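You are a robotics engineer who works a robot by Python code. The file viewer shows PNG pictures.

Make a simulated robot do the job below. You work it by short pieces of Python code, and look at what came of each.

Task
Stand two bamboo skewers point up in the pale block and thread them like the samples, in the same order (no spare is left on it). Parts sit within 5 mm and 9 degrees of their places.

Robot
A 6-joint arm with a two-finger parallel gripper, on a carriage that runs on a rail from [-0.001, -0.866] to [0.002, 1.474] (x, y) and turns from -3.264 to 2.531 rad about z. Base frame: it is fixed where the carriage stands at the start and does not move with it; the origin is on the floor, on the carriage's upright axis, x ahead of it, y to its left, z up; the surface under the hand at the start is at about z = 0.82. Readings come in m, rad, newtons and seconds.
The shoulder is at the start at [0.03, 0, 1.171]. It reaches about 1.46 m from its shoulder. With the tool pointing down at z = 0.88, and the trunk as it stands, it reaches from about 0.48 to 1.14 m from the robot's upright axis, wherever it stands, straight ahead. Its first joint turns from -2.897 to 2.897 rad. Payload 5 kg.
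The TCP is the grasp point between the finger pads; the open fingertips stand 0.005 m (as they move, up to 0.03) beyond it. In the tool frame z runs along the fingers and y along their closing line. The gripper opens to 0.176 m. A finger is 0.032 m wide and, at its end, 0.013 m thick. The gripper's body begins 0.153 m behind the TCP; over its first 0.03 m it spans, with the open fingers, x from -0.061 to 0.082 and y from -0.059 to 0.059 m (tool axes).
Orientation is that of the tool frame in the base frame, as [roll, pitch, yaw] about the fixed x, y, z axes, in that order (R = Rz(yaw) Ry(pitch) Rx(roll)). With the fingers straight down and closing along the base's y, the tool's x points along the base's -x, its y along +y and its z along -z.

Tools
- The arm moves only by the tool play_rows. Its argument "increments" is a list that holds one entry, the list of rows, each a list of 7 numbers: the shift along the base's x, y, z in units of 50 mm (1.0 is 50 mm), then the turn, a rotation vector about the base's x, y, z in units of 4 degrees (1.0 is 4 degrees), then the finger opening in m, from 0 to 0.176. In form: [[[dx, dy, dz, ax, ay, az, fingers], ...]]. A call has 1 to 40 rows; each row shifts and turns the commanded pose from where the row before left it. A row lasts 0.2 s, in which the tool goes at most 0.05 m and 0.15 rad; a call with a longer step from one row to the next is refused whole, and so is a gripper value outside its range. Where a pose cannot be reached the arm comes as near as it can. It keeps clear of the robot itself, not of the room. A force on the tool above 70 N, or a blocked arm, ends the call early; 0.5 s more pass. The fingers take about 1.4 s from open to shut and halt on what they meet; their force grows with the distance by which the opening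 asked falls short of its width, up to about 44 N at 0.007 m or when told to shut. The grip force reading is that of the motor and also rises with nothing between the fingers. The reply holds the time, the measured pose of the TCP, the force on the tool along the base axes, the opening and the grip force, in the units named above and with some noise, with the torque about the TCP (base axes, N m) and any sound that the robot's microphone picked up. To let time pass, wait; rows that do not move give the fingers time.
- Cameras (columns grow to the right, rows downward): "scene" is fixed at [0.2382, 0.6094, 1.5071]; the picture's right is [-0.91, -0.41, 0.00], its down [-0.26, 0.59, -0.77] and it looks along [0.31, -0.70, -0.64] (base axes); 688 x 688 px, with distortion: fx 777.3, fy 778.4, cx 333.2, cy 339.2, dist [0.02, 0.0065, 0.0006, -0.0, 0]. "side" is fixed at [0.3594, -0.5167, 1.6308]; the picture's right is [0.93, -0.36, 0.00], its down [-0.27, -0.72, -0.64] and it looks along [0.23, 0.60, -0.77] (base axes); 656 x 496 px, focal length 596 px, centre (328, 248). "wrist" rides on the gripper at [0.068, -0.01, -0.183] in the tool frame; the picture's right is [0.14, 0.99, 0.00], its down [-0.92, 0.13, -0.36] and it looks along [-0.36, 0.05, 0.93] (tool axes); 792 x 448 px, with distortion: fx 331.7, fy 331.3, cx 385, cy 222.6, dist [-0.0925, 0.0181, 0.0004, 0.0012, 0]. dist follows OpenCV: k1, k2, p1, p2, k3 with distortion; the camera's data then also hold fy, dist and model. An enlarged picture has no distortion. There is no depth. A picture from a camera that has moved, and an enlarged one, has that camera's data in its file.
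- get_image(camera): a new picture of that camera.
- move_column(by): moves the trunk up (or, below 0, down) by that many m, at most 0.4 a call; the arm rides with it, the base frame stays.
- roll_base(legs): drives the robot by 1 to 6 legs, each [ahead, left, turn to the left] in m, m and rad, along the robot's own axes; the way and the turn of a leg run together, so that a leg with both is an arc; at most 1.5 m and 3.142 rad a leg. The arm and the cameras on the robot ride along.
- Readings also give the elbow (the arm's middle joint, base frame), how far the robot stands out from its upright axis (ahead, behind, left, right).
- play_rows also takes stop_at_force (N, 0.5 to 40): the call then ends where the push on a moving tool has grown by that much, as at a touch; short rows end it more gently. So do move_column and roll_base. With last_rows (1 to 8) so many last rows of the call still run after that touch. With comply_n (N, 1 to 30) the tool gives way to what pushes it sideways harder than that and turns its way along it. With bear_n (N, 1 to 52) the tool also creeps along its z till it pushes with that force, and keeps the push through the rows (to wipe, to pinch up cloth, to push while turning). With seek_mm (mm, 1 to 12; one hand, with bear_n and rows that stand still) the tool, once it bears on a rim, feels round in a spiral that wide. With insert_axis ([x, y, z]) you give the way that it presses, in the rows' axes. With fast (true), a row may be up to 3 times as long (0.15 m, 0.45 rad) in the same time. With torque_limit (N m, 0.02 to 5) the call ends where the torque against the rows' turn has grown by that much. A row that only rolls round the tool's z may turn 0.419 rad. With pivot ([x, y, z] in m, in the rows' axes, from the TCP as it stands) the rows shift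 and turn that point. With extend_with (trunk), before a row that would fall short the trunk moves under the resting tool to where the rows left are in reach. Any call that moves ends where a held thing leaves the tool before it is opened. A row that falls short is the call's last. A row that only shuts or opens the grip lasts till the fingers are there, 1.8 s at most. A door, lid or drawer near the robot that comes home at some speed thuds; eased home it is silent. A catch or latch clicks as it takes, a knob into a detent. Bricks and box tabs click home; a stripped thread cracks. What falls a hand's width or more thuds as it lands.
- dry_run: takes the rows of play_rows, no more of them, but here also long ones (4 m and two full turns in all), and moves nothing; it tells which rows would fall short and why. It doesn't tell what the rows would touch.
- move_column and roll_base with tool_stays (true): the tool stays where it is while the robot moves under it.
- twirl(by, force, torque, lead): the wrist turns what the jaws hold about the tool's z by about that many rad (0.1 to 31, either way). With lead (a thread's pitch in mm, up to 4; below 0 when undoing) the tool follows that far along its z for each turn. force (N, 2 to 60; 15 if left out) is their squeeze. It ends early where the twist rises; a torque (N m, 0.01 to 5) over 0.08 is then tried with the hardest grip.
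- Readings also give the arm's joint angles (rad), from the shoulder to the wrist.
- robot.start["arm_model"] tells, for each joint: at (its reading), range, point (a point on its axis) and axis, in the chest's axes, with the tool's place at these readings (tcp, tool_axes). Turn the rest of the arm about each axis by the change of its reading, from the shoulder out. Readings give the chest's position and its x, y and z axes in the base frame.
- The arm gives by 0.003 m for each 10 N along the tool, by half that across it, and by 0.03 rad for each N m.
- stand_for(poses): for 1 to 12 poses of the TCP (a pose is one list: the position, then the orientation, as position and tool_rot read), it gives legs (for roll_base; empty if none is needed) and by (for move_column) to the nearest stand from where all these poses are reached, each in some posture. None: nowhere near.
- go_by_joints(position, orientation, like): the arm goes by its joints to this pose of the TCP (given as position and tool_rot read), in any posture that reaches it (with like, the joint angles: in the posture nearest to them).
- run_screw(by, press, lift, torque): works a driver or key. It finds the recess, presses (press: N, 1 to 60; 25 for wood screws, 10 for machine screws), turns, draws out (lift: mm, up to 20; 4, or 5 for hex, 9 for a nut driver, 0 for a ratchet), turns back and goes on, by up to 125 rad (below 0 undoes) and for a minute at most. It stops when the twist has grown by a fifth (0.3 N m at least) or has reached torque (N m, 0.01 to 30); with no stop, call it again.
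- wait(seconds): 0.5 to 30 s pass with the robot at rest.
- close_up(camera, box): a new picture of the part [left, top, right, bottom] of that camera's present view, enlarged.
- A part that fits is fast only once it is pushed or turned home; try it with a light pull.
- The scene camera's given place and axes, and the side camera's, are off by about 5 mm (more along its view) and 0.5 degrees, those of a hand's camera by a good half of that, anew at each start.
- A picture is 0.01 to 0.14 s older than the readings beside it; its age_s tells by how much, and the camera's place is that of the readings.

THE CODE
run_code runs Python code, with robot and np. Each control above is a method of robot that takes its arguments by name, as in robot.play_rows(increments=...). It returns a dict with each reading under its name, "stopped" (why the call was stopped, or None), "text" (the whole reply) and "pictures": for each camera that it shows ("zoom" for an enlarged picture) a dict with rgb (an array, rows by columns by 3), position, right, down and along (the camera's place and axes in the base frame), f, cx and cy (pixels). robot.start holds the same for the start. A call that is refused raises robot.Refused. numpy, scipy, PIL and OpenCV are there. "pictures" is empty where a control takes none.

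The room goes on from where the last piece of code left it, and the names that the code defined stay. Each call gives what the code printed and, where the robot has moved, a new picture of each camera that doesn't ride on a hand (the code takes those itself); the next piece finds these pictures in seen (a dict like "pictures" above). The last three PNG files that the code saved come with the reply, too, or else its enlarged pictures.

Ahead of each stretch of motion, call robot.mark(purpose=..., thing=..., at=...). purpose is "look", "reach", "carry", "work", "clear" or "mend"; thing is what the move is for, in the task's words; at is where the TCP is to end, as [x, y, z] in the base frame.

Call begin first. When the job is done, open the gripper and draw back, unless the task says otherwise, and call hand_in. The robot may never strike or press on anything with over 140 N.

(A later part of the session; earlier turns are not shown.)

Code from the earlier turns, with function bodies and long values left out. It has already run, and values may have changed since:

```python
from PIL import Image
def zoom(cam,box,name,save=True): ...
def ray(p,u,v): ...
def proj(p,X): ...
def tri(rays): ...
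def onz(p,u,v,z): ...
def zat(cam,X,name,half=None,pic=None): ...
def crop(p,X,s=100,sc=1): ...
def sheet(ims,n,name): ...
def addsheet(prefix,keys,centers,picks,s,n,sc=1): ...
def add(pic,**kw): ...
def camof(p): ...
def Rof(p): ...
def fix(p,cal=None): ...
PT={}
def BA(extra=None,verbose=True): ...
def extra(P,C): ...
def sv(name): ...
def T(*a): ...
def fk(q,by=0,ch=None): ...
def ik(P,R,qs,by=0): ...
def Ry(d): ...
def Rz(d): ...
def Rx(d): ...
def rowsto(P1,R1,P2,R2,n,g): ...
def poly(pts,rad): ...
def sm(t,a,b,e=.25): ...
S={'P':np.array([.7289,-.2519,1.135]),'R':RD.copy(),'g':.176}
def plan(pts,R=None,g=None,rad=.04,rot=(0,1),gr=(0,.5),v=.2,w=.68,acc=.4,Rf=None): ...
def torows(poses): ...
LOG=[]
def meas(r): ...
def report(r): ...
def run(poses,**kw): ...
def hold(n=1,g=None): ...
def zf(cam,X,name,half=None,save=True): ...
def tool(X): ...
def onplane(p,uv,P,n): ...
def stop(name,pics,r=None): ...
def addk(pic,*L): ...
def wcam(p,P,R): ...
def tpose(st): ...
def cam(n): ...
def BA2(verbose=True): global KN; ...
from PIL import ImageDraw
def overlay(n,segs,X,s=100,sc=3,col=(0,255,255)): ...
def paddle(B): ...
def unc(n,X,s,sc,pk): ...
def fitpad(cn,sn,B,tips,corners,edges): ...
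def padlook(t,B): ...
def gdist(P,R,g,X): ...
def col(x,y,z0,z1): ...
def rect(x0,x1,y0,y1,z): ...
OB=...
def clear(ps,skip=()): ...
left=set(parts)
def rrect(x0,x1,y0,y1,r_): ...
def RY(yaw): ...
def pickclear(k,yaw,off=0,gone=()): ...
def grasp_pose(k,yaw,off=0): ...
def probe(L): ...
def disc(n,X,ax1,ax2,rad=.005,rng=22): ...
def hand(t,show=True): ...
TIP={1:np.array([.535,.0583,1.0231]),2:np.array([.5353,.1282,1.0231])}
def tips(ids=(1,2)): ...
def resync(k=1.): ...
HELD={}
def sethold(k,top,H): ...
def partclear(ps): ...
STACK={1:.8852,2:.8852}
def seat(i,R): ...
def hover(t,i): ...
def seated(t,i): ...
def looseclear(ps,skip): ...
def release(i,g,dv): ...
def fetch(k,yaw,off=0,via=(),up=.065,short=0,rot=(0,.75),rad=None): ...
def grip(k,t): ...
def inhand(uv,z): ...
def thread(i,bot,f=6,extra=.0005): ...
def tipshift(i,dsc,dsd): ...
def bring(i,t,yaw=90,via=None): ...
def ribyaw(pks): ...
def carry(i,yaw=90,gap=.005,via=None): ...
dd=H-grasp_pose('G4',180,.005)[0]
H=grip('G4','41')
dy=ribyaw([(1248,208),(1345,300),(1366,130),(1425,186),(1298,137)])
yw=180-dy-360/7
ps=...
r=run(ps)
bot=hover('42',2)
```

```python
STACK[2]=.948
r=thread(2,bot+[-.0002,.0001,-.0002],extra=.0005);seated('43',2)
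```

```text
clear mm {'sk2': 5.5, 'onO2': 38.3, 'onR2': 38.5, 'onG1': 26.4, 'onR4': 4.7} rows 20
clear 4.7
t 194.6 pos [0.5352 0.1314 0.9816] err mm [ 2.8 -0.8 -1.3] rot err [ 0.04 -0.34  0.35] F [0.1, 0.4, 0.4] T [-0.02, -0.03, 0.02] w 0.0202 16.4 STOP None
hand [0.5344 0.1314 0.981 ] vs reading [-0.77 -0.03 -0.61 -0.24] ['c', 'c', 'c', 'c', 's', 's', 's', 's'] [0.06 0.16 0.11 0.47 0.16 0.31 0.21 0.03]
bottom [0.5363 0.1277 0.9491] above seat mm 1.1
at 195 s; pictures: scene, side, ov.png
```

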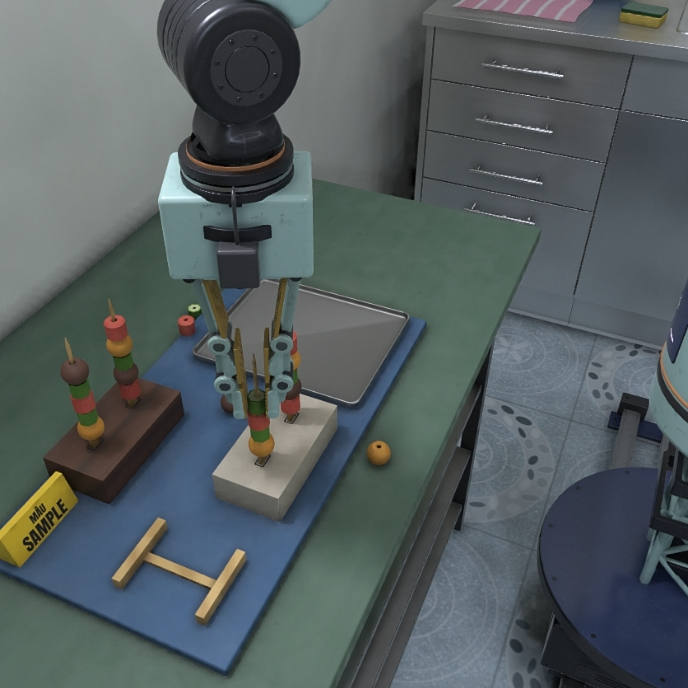

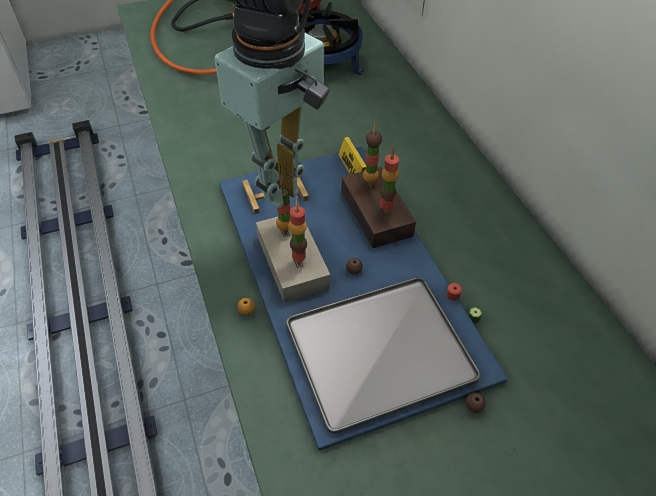

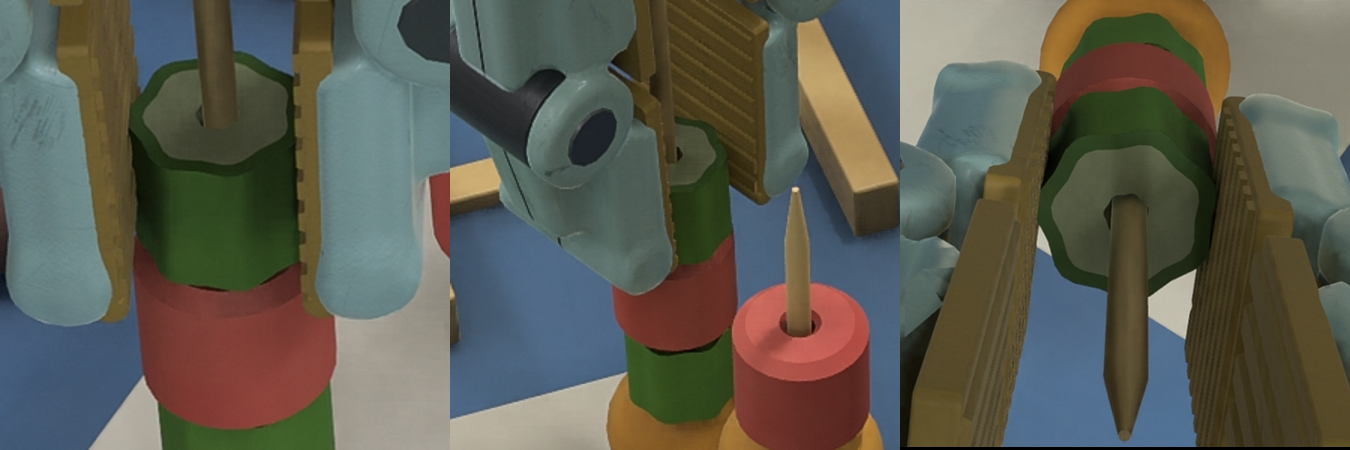

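```python
release(2,.0397,np.array([0,0,1.066-S['P'][2]]))
resync(.4)
fetch('B1',97,via=[[.627,.045,1.072]],up=.09,rot=(0,.4),rad=[(.04,.06),(.03,.03)])
H=grip('B1','44');tips((2,))
```

```text
clear mm {'sk2': 17.1, 'onO2': 37.8, 'onR2': 38.6, 'onG1': 27.9, 'onR4': 9.2, 'onG4': 8.9} rows 6
t 196.7 pos [0.5339 0.1321 1.0665] err mm [ 1.5 -0.1  0.5] rot err [ 0.04 -0.34  0.35] F [-0.1, 0.3, 0.8] T [-0.01, 0.01, 0.01] w 0.04 0.1 STOP None
clear mm {'sampB': 20.5, 'pale': 1.7, 'dark': 8.3, 'sk1': 19.3, 'sk2': 16.2, 'onR1': 29.7, 'onB2': 26.1, 'onG2': 28.3, 'onO2': 23.6, 'onR2': 24.7} rows 14
loose {'B1': 6.1}
every row is in reach
Traceback (most recent call last):
  File "code70", line 4, in <module>
    fetch('B1',97,via=[[.627,.045,1.072]],up=.09,rot=(0,.4),rad=[(.04,.06),(.03,.03)])
    ~~~~~^^^^^^^^^^^^^^^^^^^^^^^^^^^^^^^^^^^^^^^^^^^^^^^^^^^^^^^^^^^^^^^^^^^^^^^^^^^^^
  File "code41", line 22, in fetch
    assert c1>4 and c2>3 and tx.startswith('every')
           ^^^^^^^^^^^^^^^^^^^^^^^^^^^^^^^^^^^^^^^^
AssertionError
at 197 s; pictures: scene, side
```

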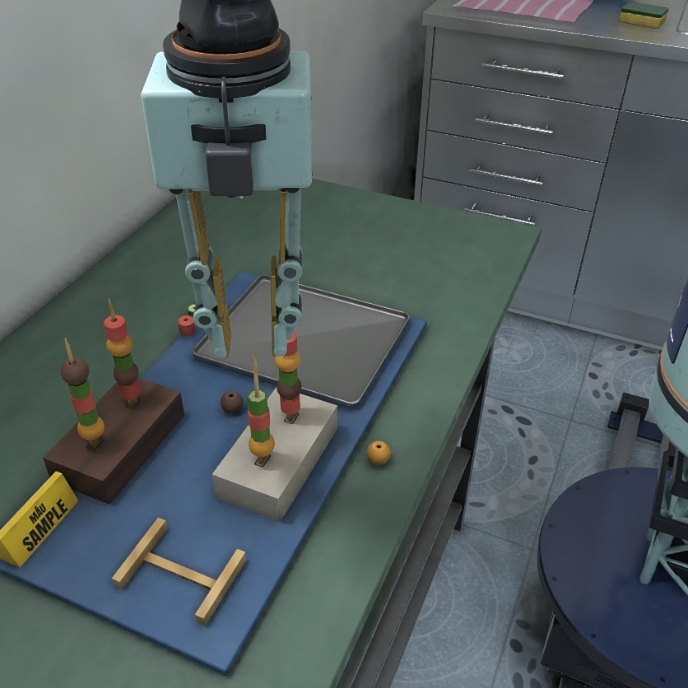

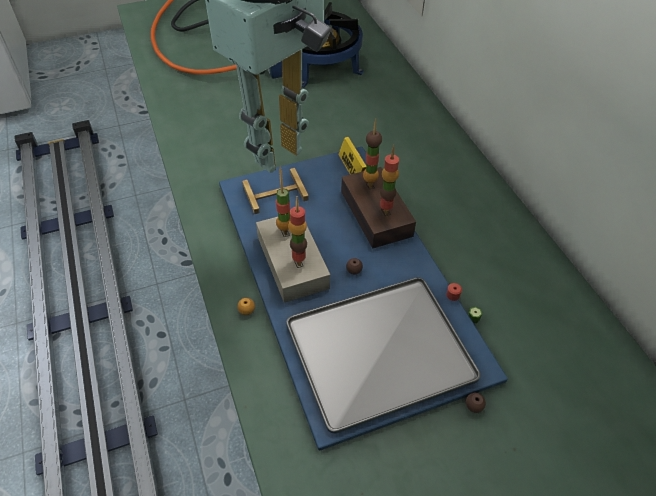

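```python
for y in range(30,200,10):
    Pk,Rk,gk=grasp_pose('B1',y)
    print(y,{k:round(1000*float(min(gdist(Pk+[0,0,dz],Rk,gk,X).min() for dz in (0,.02,.05))-rr)) for k,(X,rr) in OB.items() if k in ('sampB','pale','dark','sk1','onR2')},int(1000*pickclear('B1',y)))
```

```text
30 {'sampB': 34, 'pale': 11, 'dark': 43, 'sk1': -2, 'onR2': 24} 18
40 {'sampB': 35, 'pale': 6, 'dark': 42, 'sk1': 9, 'onR2': 24} 17
50 {'sampB': 33, 'pale': 3, 'dark': 38, 'sk1': 18, 'onR2': 26} 15
60 {'sampB': 28, 'pale': 2, 'dark': 34, 'sk1': 24, 'onR2': 25} 14
70 {'sampB': 19, 'pale': 2, 'dark': 29, 'sk1': 28, 'onR2': 26} 14
80 {'sampB': 11, 'pale': 2, 'dark': 22, 'sk1': 29, 'onR2': 27} 15
90 {'sampB': 13, 'pale': 2, 'dark': 14, 'sk1': 28, 'onR2': 25} 17
100 {'sampB': 24, 'pale': 2, 'dark': 6, 'sk1': 23, 'onR2': 25} 15
110 {'sampB': 32, 'pale': 2, 'dark': 7, 'sk1': 16, 'onR2': 25} 14
120 {'sampB': 37, 'pale': 2, 'dark': 8, 'sk1': 6, 'onR2': 24} 14
130 {'sampB': 38, 'pale': 3, 'dark': 8, 'sk1': 6, 'onR2': 24} 15
140 {'sampB': 36, 'pale': 8, 'dark': 6, 'sk1': 15, 'onR2': 25} 17
150 {'sampB': 31, 'pale': 16, 'dark': 8, 'sk1': 21, 'onR2': 27} 18
160 {'sampB': 22, 'pale': 23, 'dark': 14, 'sk1': 25, 'onR2': 29} 18
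170 {'sampB': 10, 'pale': 29, 'dark': 22, 'sk1': 26, 'onR2': 30} 20
180 {'sampB': -4, 'pale': 34, 'dark': 30, 'sk1': 25, 'onR2': 29} 20
190 {'sampB': -4, 'pale': 25, 'dark': 35, 'sk1': 20, 'onR2': 27} 20
at 197 s; pictures: none, as the robot has not moved
```

```python
fetch('B1',160,via=[[.627,.043,1.072]],up=.09,rot=(0,.55),rad=[(.04,.06),(.03,.03)])
H=grip('B1','44');tips((2,))
```

```text
clear mm {'sampB': 22.1, 'pale': 23.2, 'dark': 14.5, 'sk1': 19.0, 'sk2': 17.5, 'onR2': 29.4} rows 15
loose {'B1': 6.0}
every row is in reach
t 200.0 pos [0.6253 0.0372 0.8655] err mm [-1.4 -2.8 -0.1] rot err [0.12 0.08 0.06] F [-0.1, -1.1, 0.9] T [0.0, -0.01, 0.0] w 0.04 0.1 STOP None
t 200.6 pos [0.6252 0.0375 0.8652] err mm [-1.5 -2.5 -0.4] rot err [0.11 0.02 0.06] F [0.2, -0.1, -0.3] T [0.01, -0.01, 0.02] w 0.0264 7.1 STOP None
hand [0.6253 0.039  0.863 ] vs reading [ 0.13  1.51 -2.21  0.29] ['c', 'c', 'c', 'c'] [0.04 0.45 0.07 0.52]
in hand [ 0.99 -0.    8.68] moved [-0.46 -1.28 -0.  ]
tip 2 [0.5349 0.1278 1.0232] [0.05 0.05]
at 201 s; pictures: scene, side, ov.png
```

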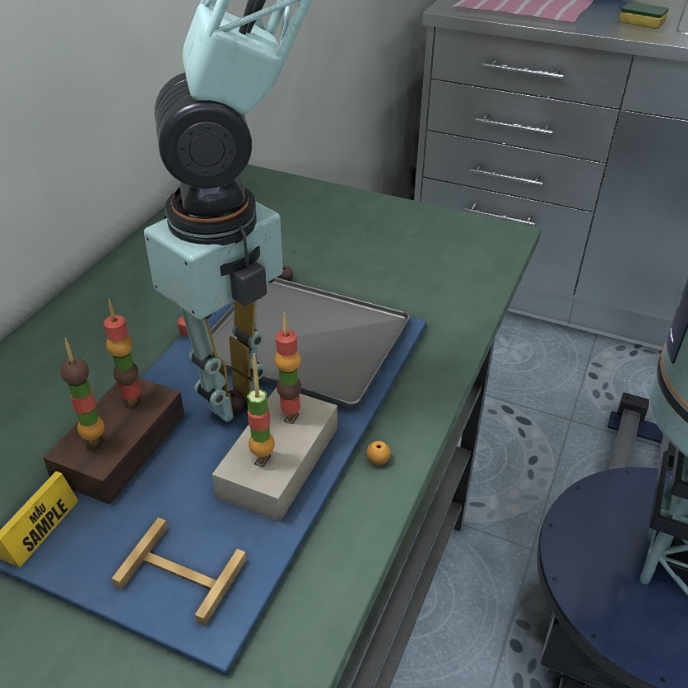

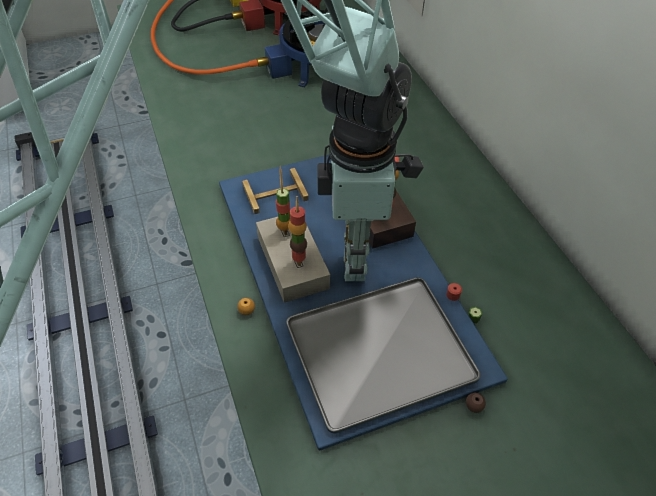

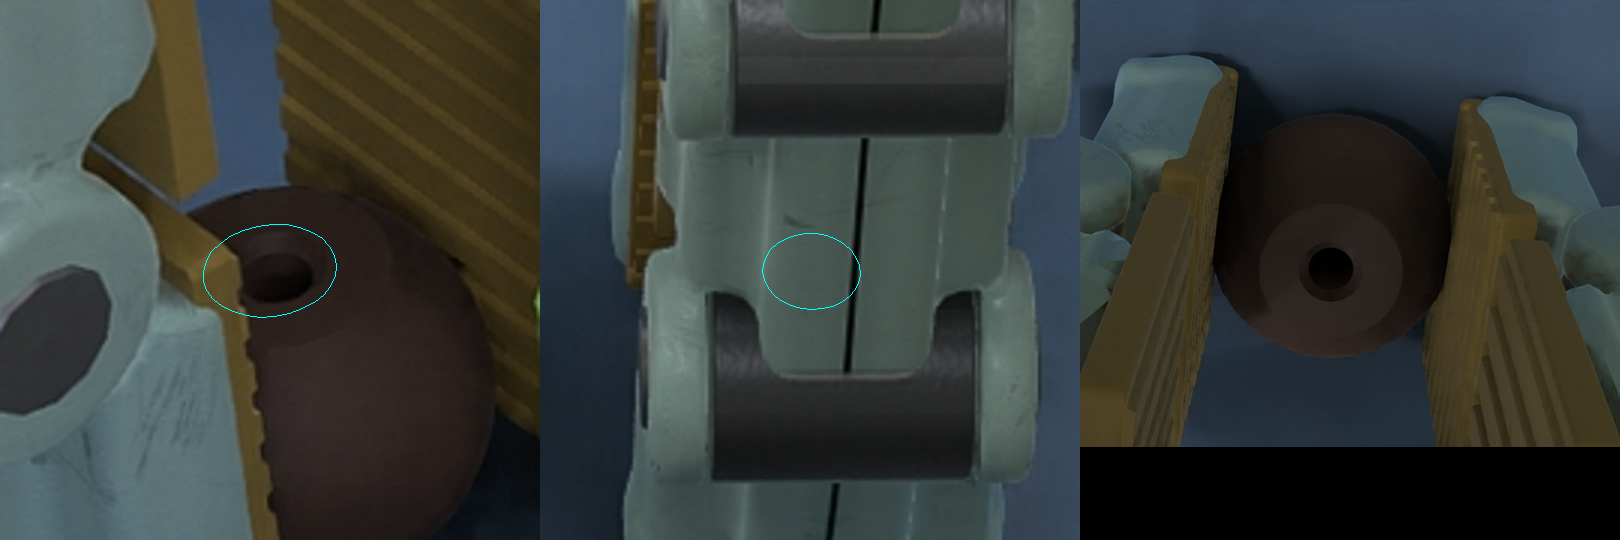

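```python
HELD['top']=inhand((351,270.5),.008);print(HELD['top'])
resync(.5);HELD['dz']=.002
R=RY(115);tgt=TIP[2]+[-.0008,0,.005+.0235+.002]-R@HELD['top'];zt=tgt[2]+.018
ps=plan([[S['P'][0],S['P'][1]+.01,zt],[tgt[0],tgt[1],zt],tgt],R=R,rad=[(.07,.05),(.04,.015)],rot=(.2,.88),v=.16,acc=.2)
c1=clear(ps);c2=partclear(ps);tx=robot.dry_run(increments=[torows(ps)])['text'];print(tx)
if c1>8 and c2>.002 and tx.startswith('every'):
    robot.mark(purpose='carry',thing='brown ball onto the near skewer',at=seat(2,R).tolist())
    r=run(ps);bot=hover('45',2)
```

```text
[-0.0004  0.0002  0.008 ]
clear mm {'sampB': 23.4, 'pale': 22.9, 'dark': 17.9, 'sk1': 25.0, 'sk2': 12.3, 'onR2': 29.9} rows 15
part clear mm 3.7
every row is in reach
t 204.1 pos [0.5346 0.1266 1.0586] err mm [ 0.1 -0.9 -3.1] rot err [-0.24  0.11  0.2 ] F [-0.3, 1.3, -0.1] T [0.04, -0.04, -0.02] w 0.0264 6.2 STOP None
hand [0.5357 0.1263 1.0578] vs reading [ 1.09 -0.31 -0.75 -0.09] ['c', 'c', 'c', 'c', 's', 's', 's', 's'] [0.14 0.37 0.07 0.41 0.2  0.09 0.08 0.13]
bottom - tip mm [ 0.37 -1.29  3.19]
at 204 s; pictures: scene, side, ov.png
```

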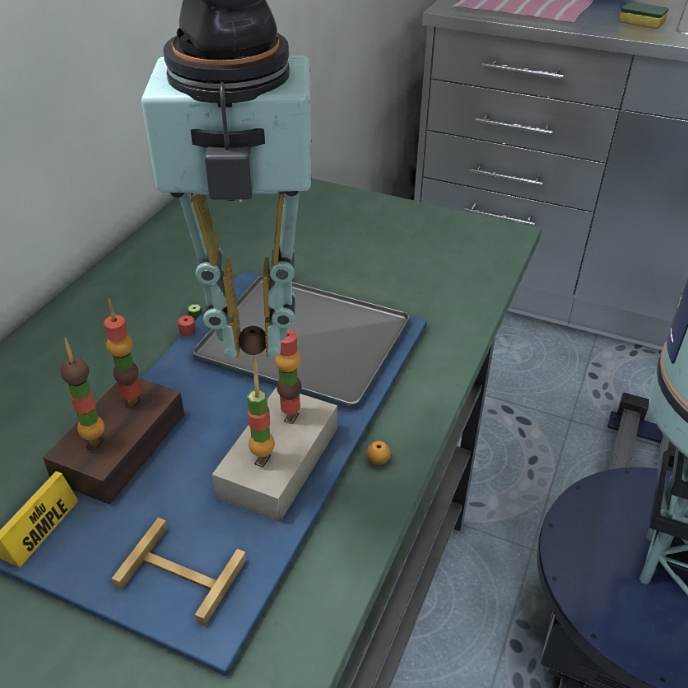

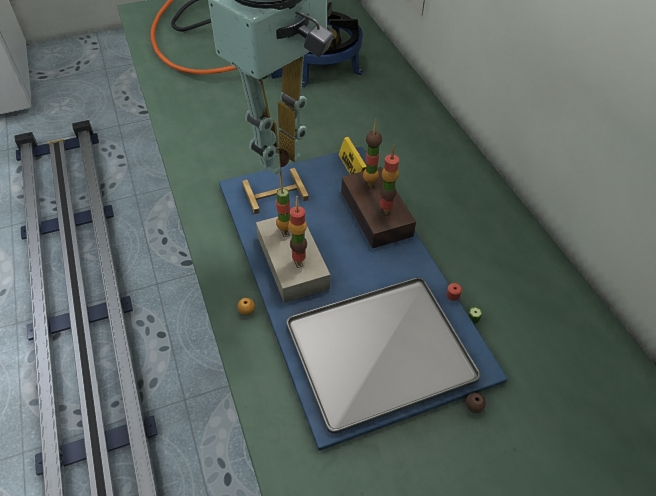

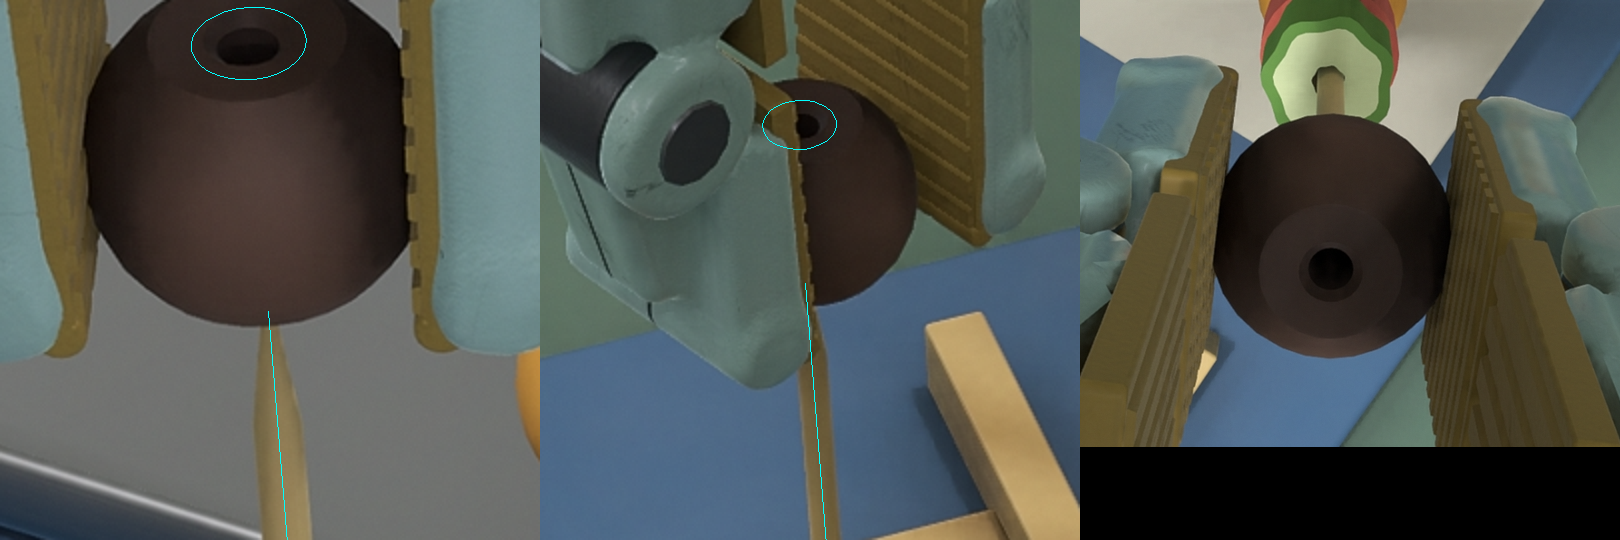

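```python
r=thread(2,bot,f=4,extra=.0005);seated('46',2)
```

```text
clear mm {'sk2': 9.2, 'onO2': 34.6, 'onR2': 37.3, 'onR4': 22.6, 'onG4': 5.0} rows 16
clear 5.0
t 207.6 pos [0.5347 0.1293 1.0006] err mm [ 0.5  0.4 -0.2] rot err [-0.24  0.11  0.31] F [-0.1, -0.4, -1.2] T [0.01, 0.0, 0.0] w 0.0264 6.1 STOP None
hand [0.5354 0.1279 0.9982] vs reading [ 0.7  -1.35 -2.4  -0.07] ['c', 'c', 'c', 'c', 's', 's', 's', 's'] [0.07 0.21 0.11 0.42 0.11 0.24 0.22 0.07]
bottom [0.535  0.1281 0.9667] above seat mm 0.7
at 208 s; pictures: scene, side, ov.png
```

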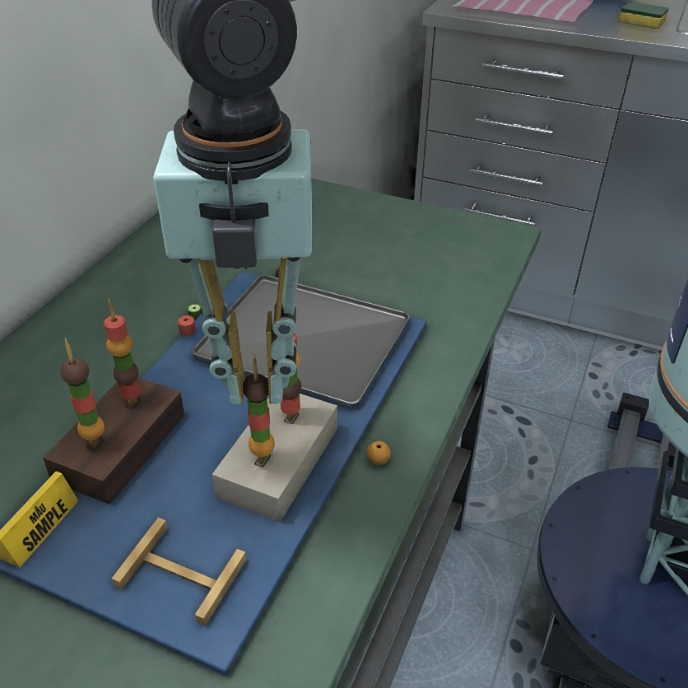

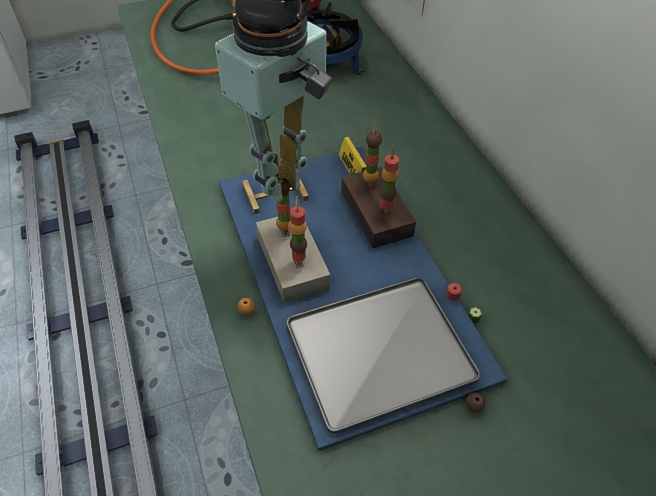

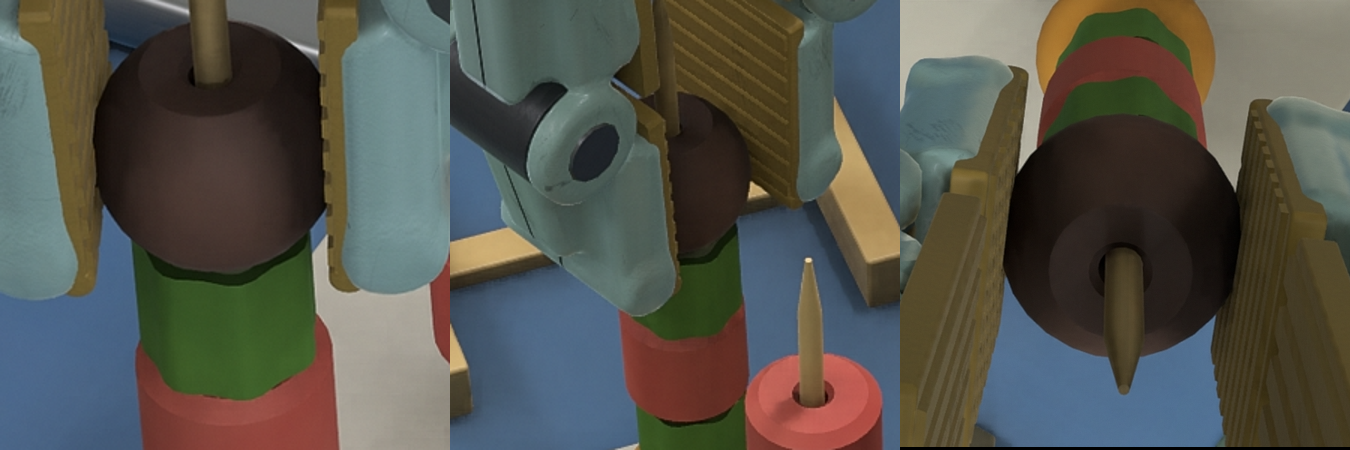

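```python
end=np.array([.575,.11,1.18])
ps=hold(1,.045)+[(p,R_,.045 if p[2]<1.07 else .09) for p,R_,g in plan([S['P']+[0,0,.08],end],rad=.03,v=.16,acc=.25)]
tx=robot.dry_run(increments=[torows(ps)])['text'];print(tx)
if clear(ps)>5 and tx.startswith('every'):
    robot.mark(purpose='clear',thing='threaded skewers',at=end.tolist())
    r=run(ps)
tips()
ims=[]
for c_ in ['scene','side']:
    for nm,xy in [('n2',PT['S2']),('sA',PT['TA']),('n1',PT['S1']),('sB',PT['TB'])]:
        X=np.r_[xy[:2],.95];zf(c_,X,c_+nm,half=65 if c_=='scene' else None,save=False);p=cam(c_+nm);u,v=np.round(proj(p,X)).astype(int)
        im=Image.fromarray(p['rgb']).copy();d=ImageDraw.Draw(im);zt=.9897 if nm in('n2','sA') else .9937
        d.line([tuple(q) for q in proj(p,np.array([[xy[0]+.005*np.cos(a_),xy[1]+.005*np.sin(a_),zt] for a_ in np.linspace(0,6.29,30)]))],fill=(0,255,255))
        ims.append(im.crop((u-130,v-340,u+130,v+300)))
sheet(ims,4,'final.png')
for k in sorted(left): print(k,'spare')
ims=[]
for k in sorted(left)+['K1','K3','TA','TB']:
    zf('scene',PT[k],'tmp',save=False);ims.append(overlay('tmp',[[PT[k]-e,PT[k]+e] for e in np.eye(3)[:2]*.004],PT[k],110,1))
sheet(ims,4,'spares.png')
print([l for x in LOG for l in x['text'].split('\n') if 'sound' in l or 'thud' in l or 'heard' in l])
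```

```text
every row is in reach
clear mm {'sk2': 19.9, 'onO2': 34.5, 'onR2': 37.2, 'onR4': 25.0, 'onG4': 12.7} rows 11
t 210.7 pos [0.5765 0.1088 1.1797] err mm [ 1.5 -1.2 -0.3] rot err [-0.22 -0.07  0.31] F [0.4, -1.0, 1.4] T [0.03, 0.01, 0.02] w 0.0904 0.1 STOP None
tip 1 [0.5377 0.058  1.023 ] [0.07 0.07]
tip 2 [0.5318 0.1278 1.0231] [0.08 0.08]
B3 spare
G3 spare
O3 spare
R3 spare
[]
at 211 s; pictures: scene, side, final.png, spares.png
```

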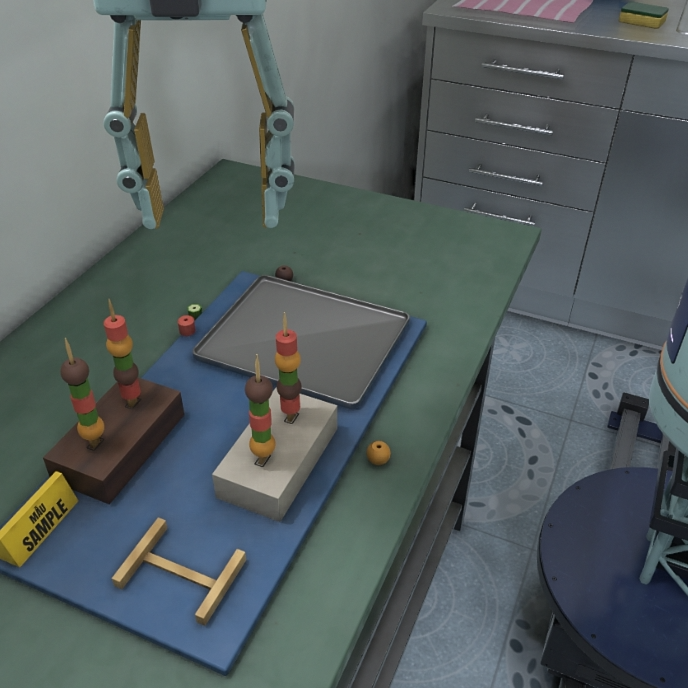

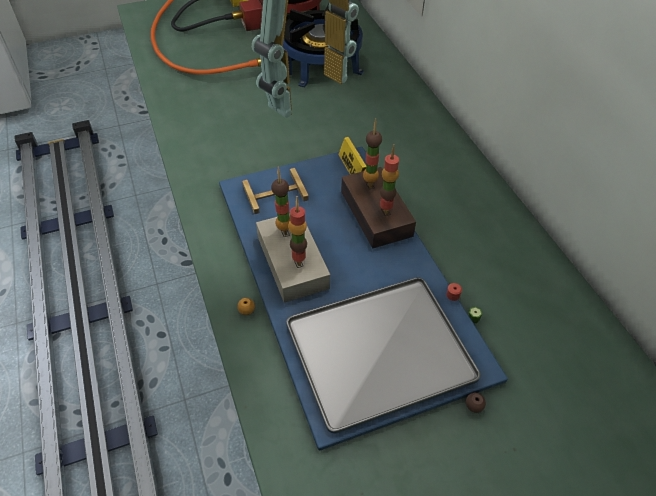

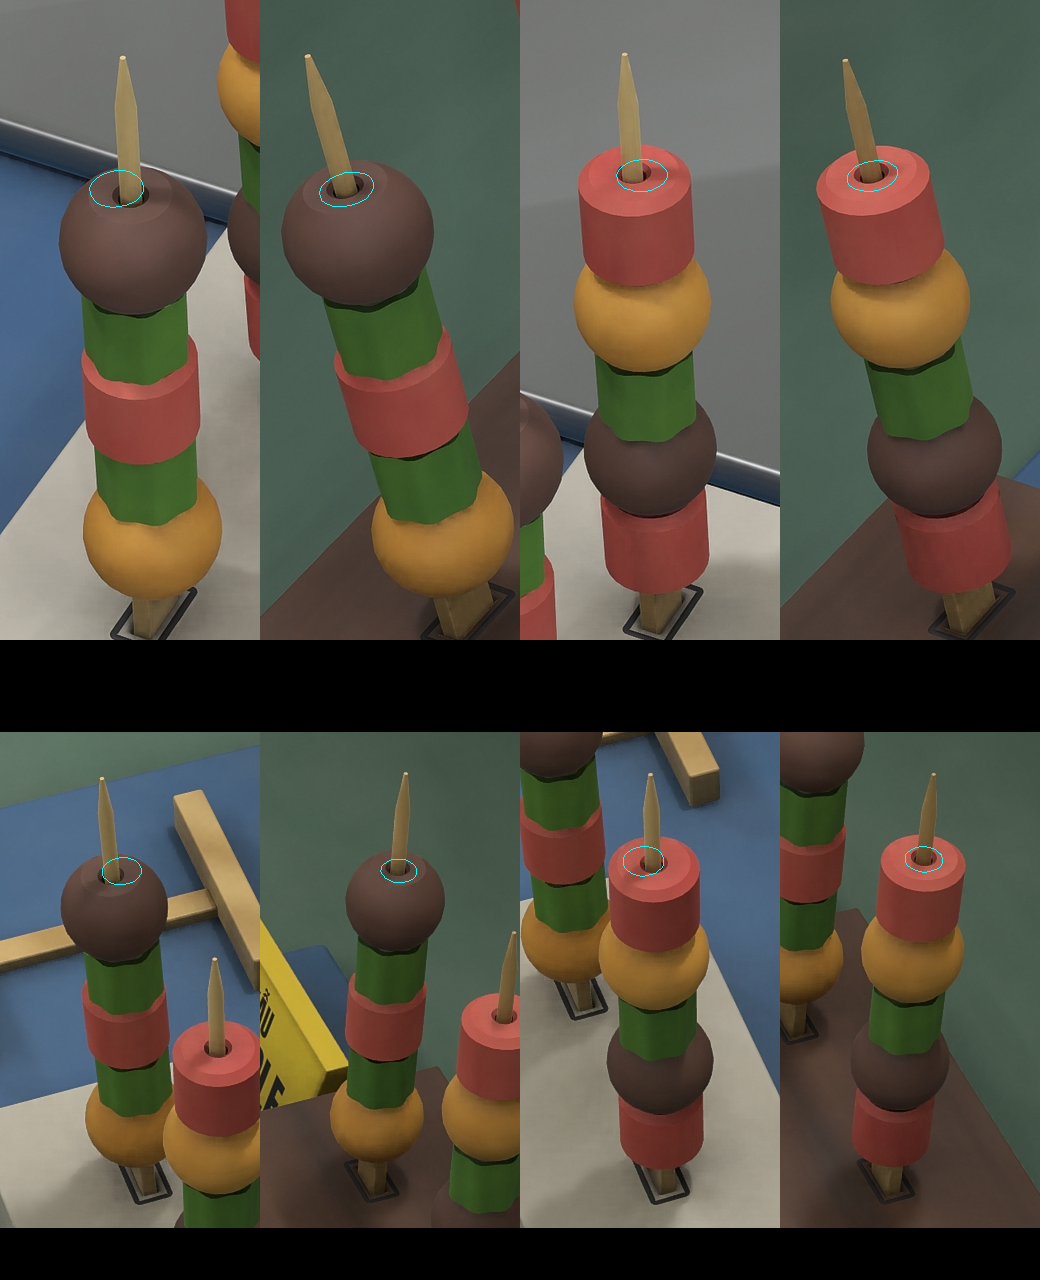

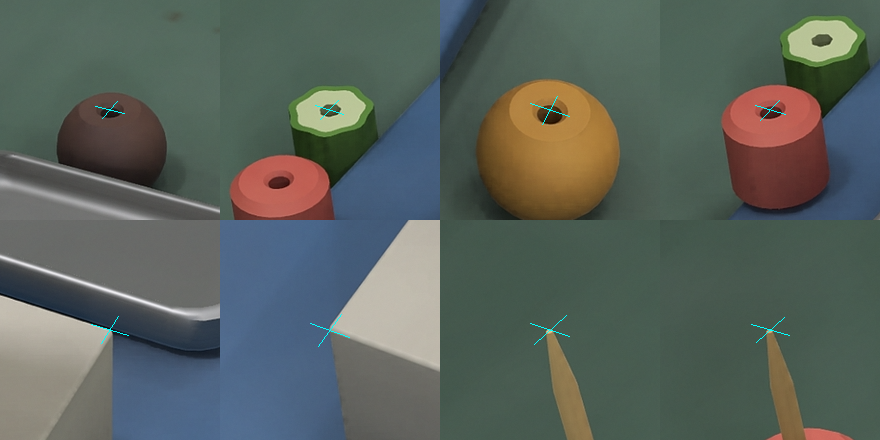

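```python
r=robot.wait(seconds=2);tips()
for i in (1,2): print(i,'tip off slot mm',np.round((TIP[i]-PT['S%d'%i])[:2]*1000,1),'lean deg',round(float(np.degrees(np.linalg.norm((TIP[i]-PT['S%d'%i])[:2])/.152)),2))
zoom('scene',[30,280,350,530],'end')
```

```text
tip 1 [0.5377 0.058  1.023 ] [0.1 0.1]
tip 2 [0.5318 0.1278 1.0231] [0.09 0.09]
1 tip off slot mm [ 2.7 -0.3] lean deg 1.03
2 tip off slot mm [-3.4 -0.4] lean deg 1.3
end (688, 688, 3) 1676.7 651.7 202.5
at 213 s; pictures: scene, side, end.png
```

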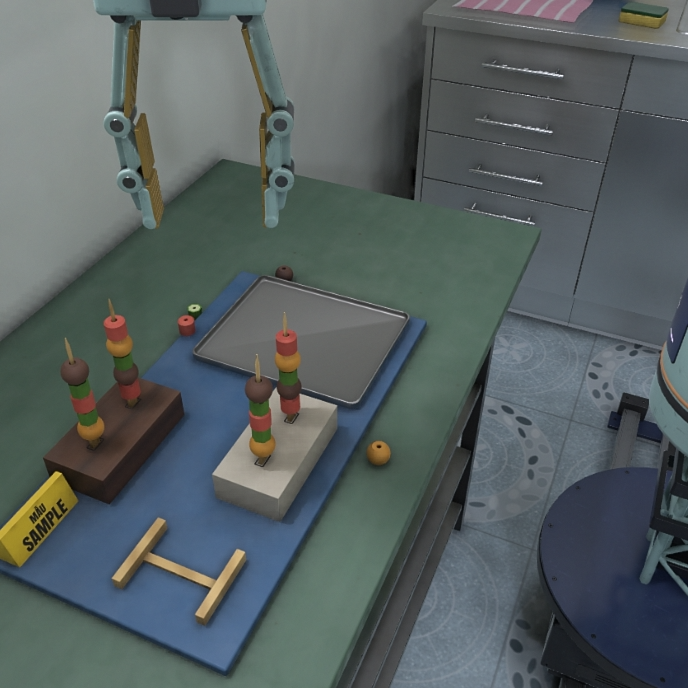

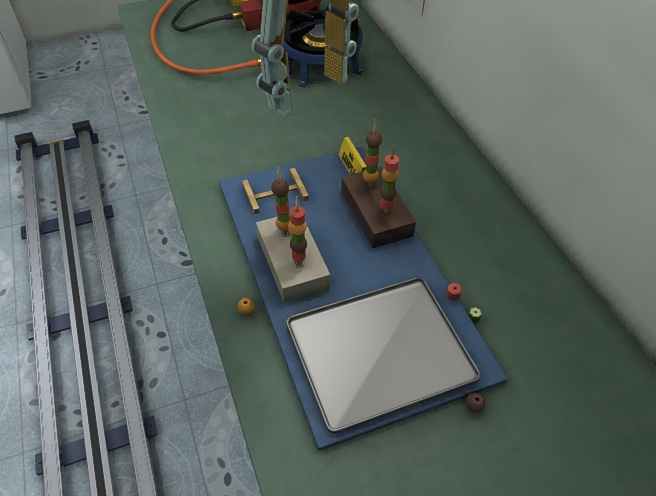

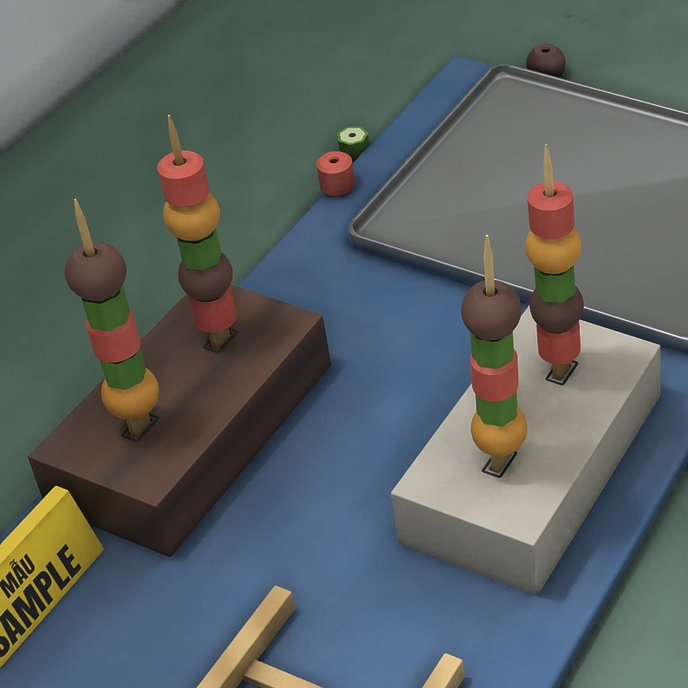

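Request:
hand_in()

```text
Handed in.
```

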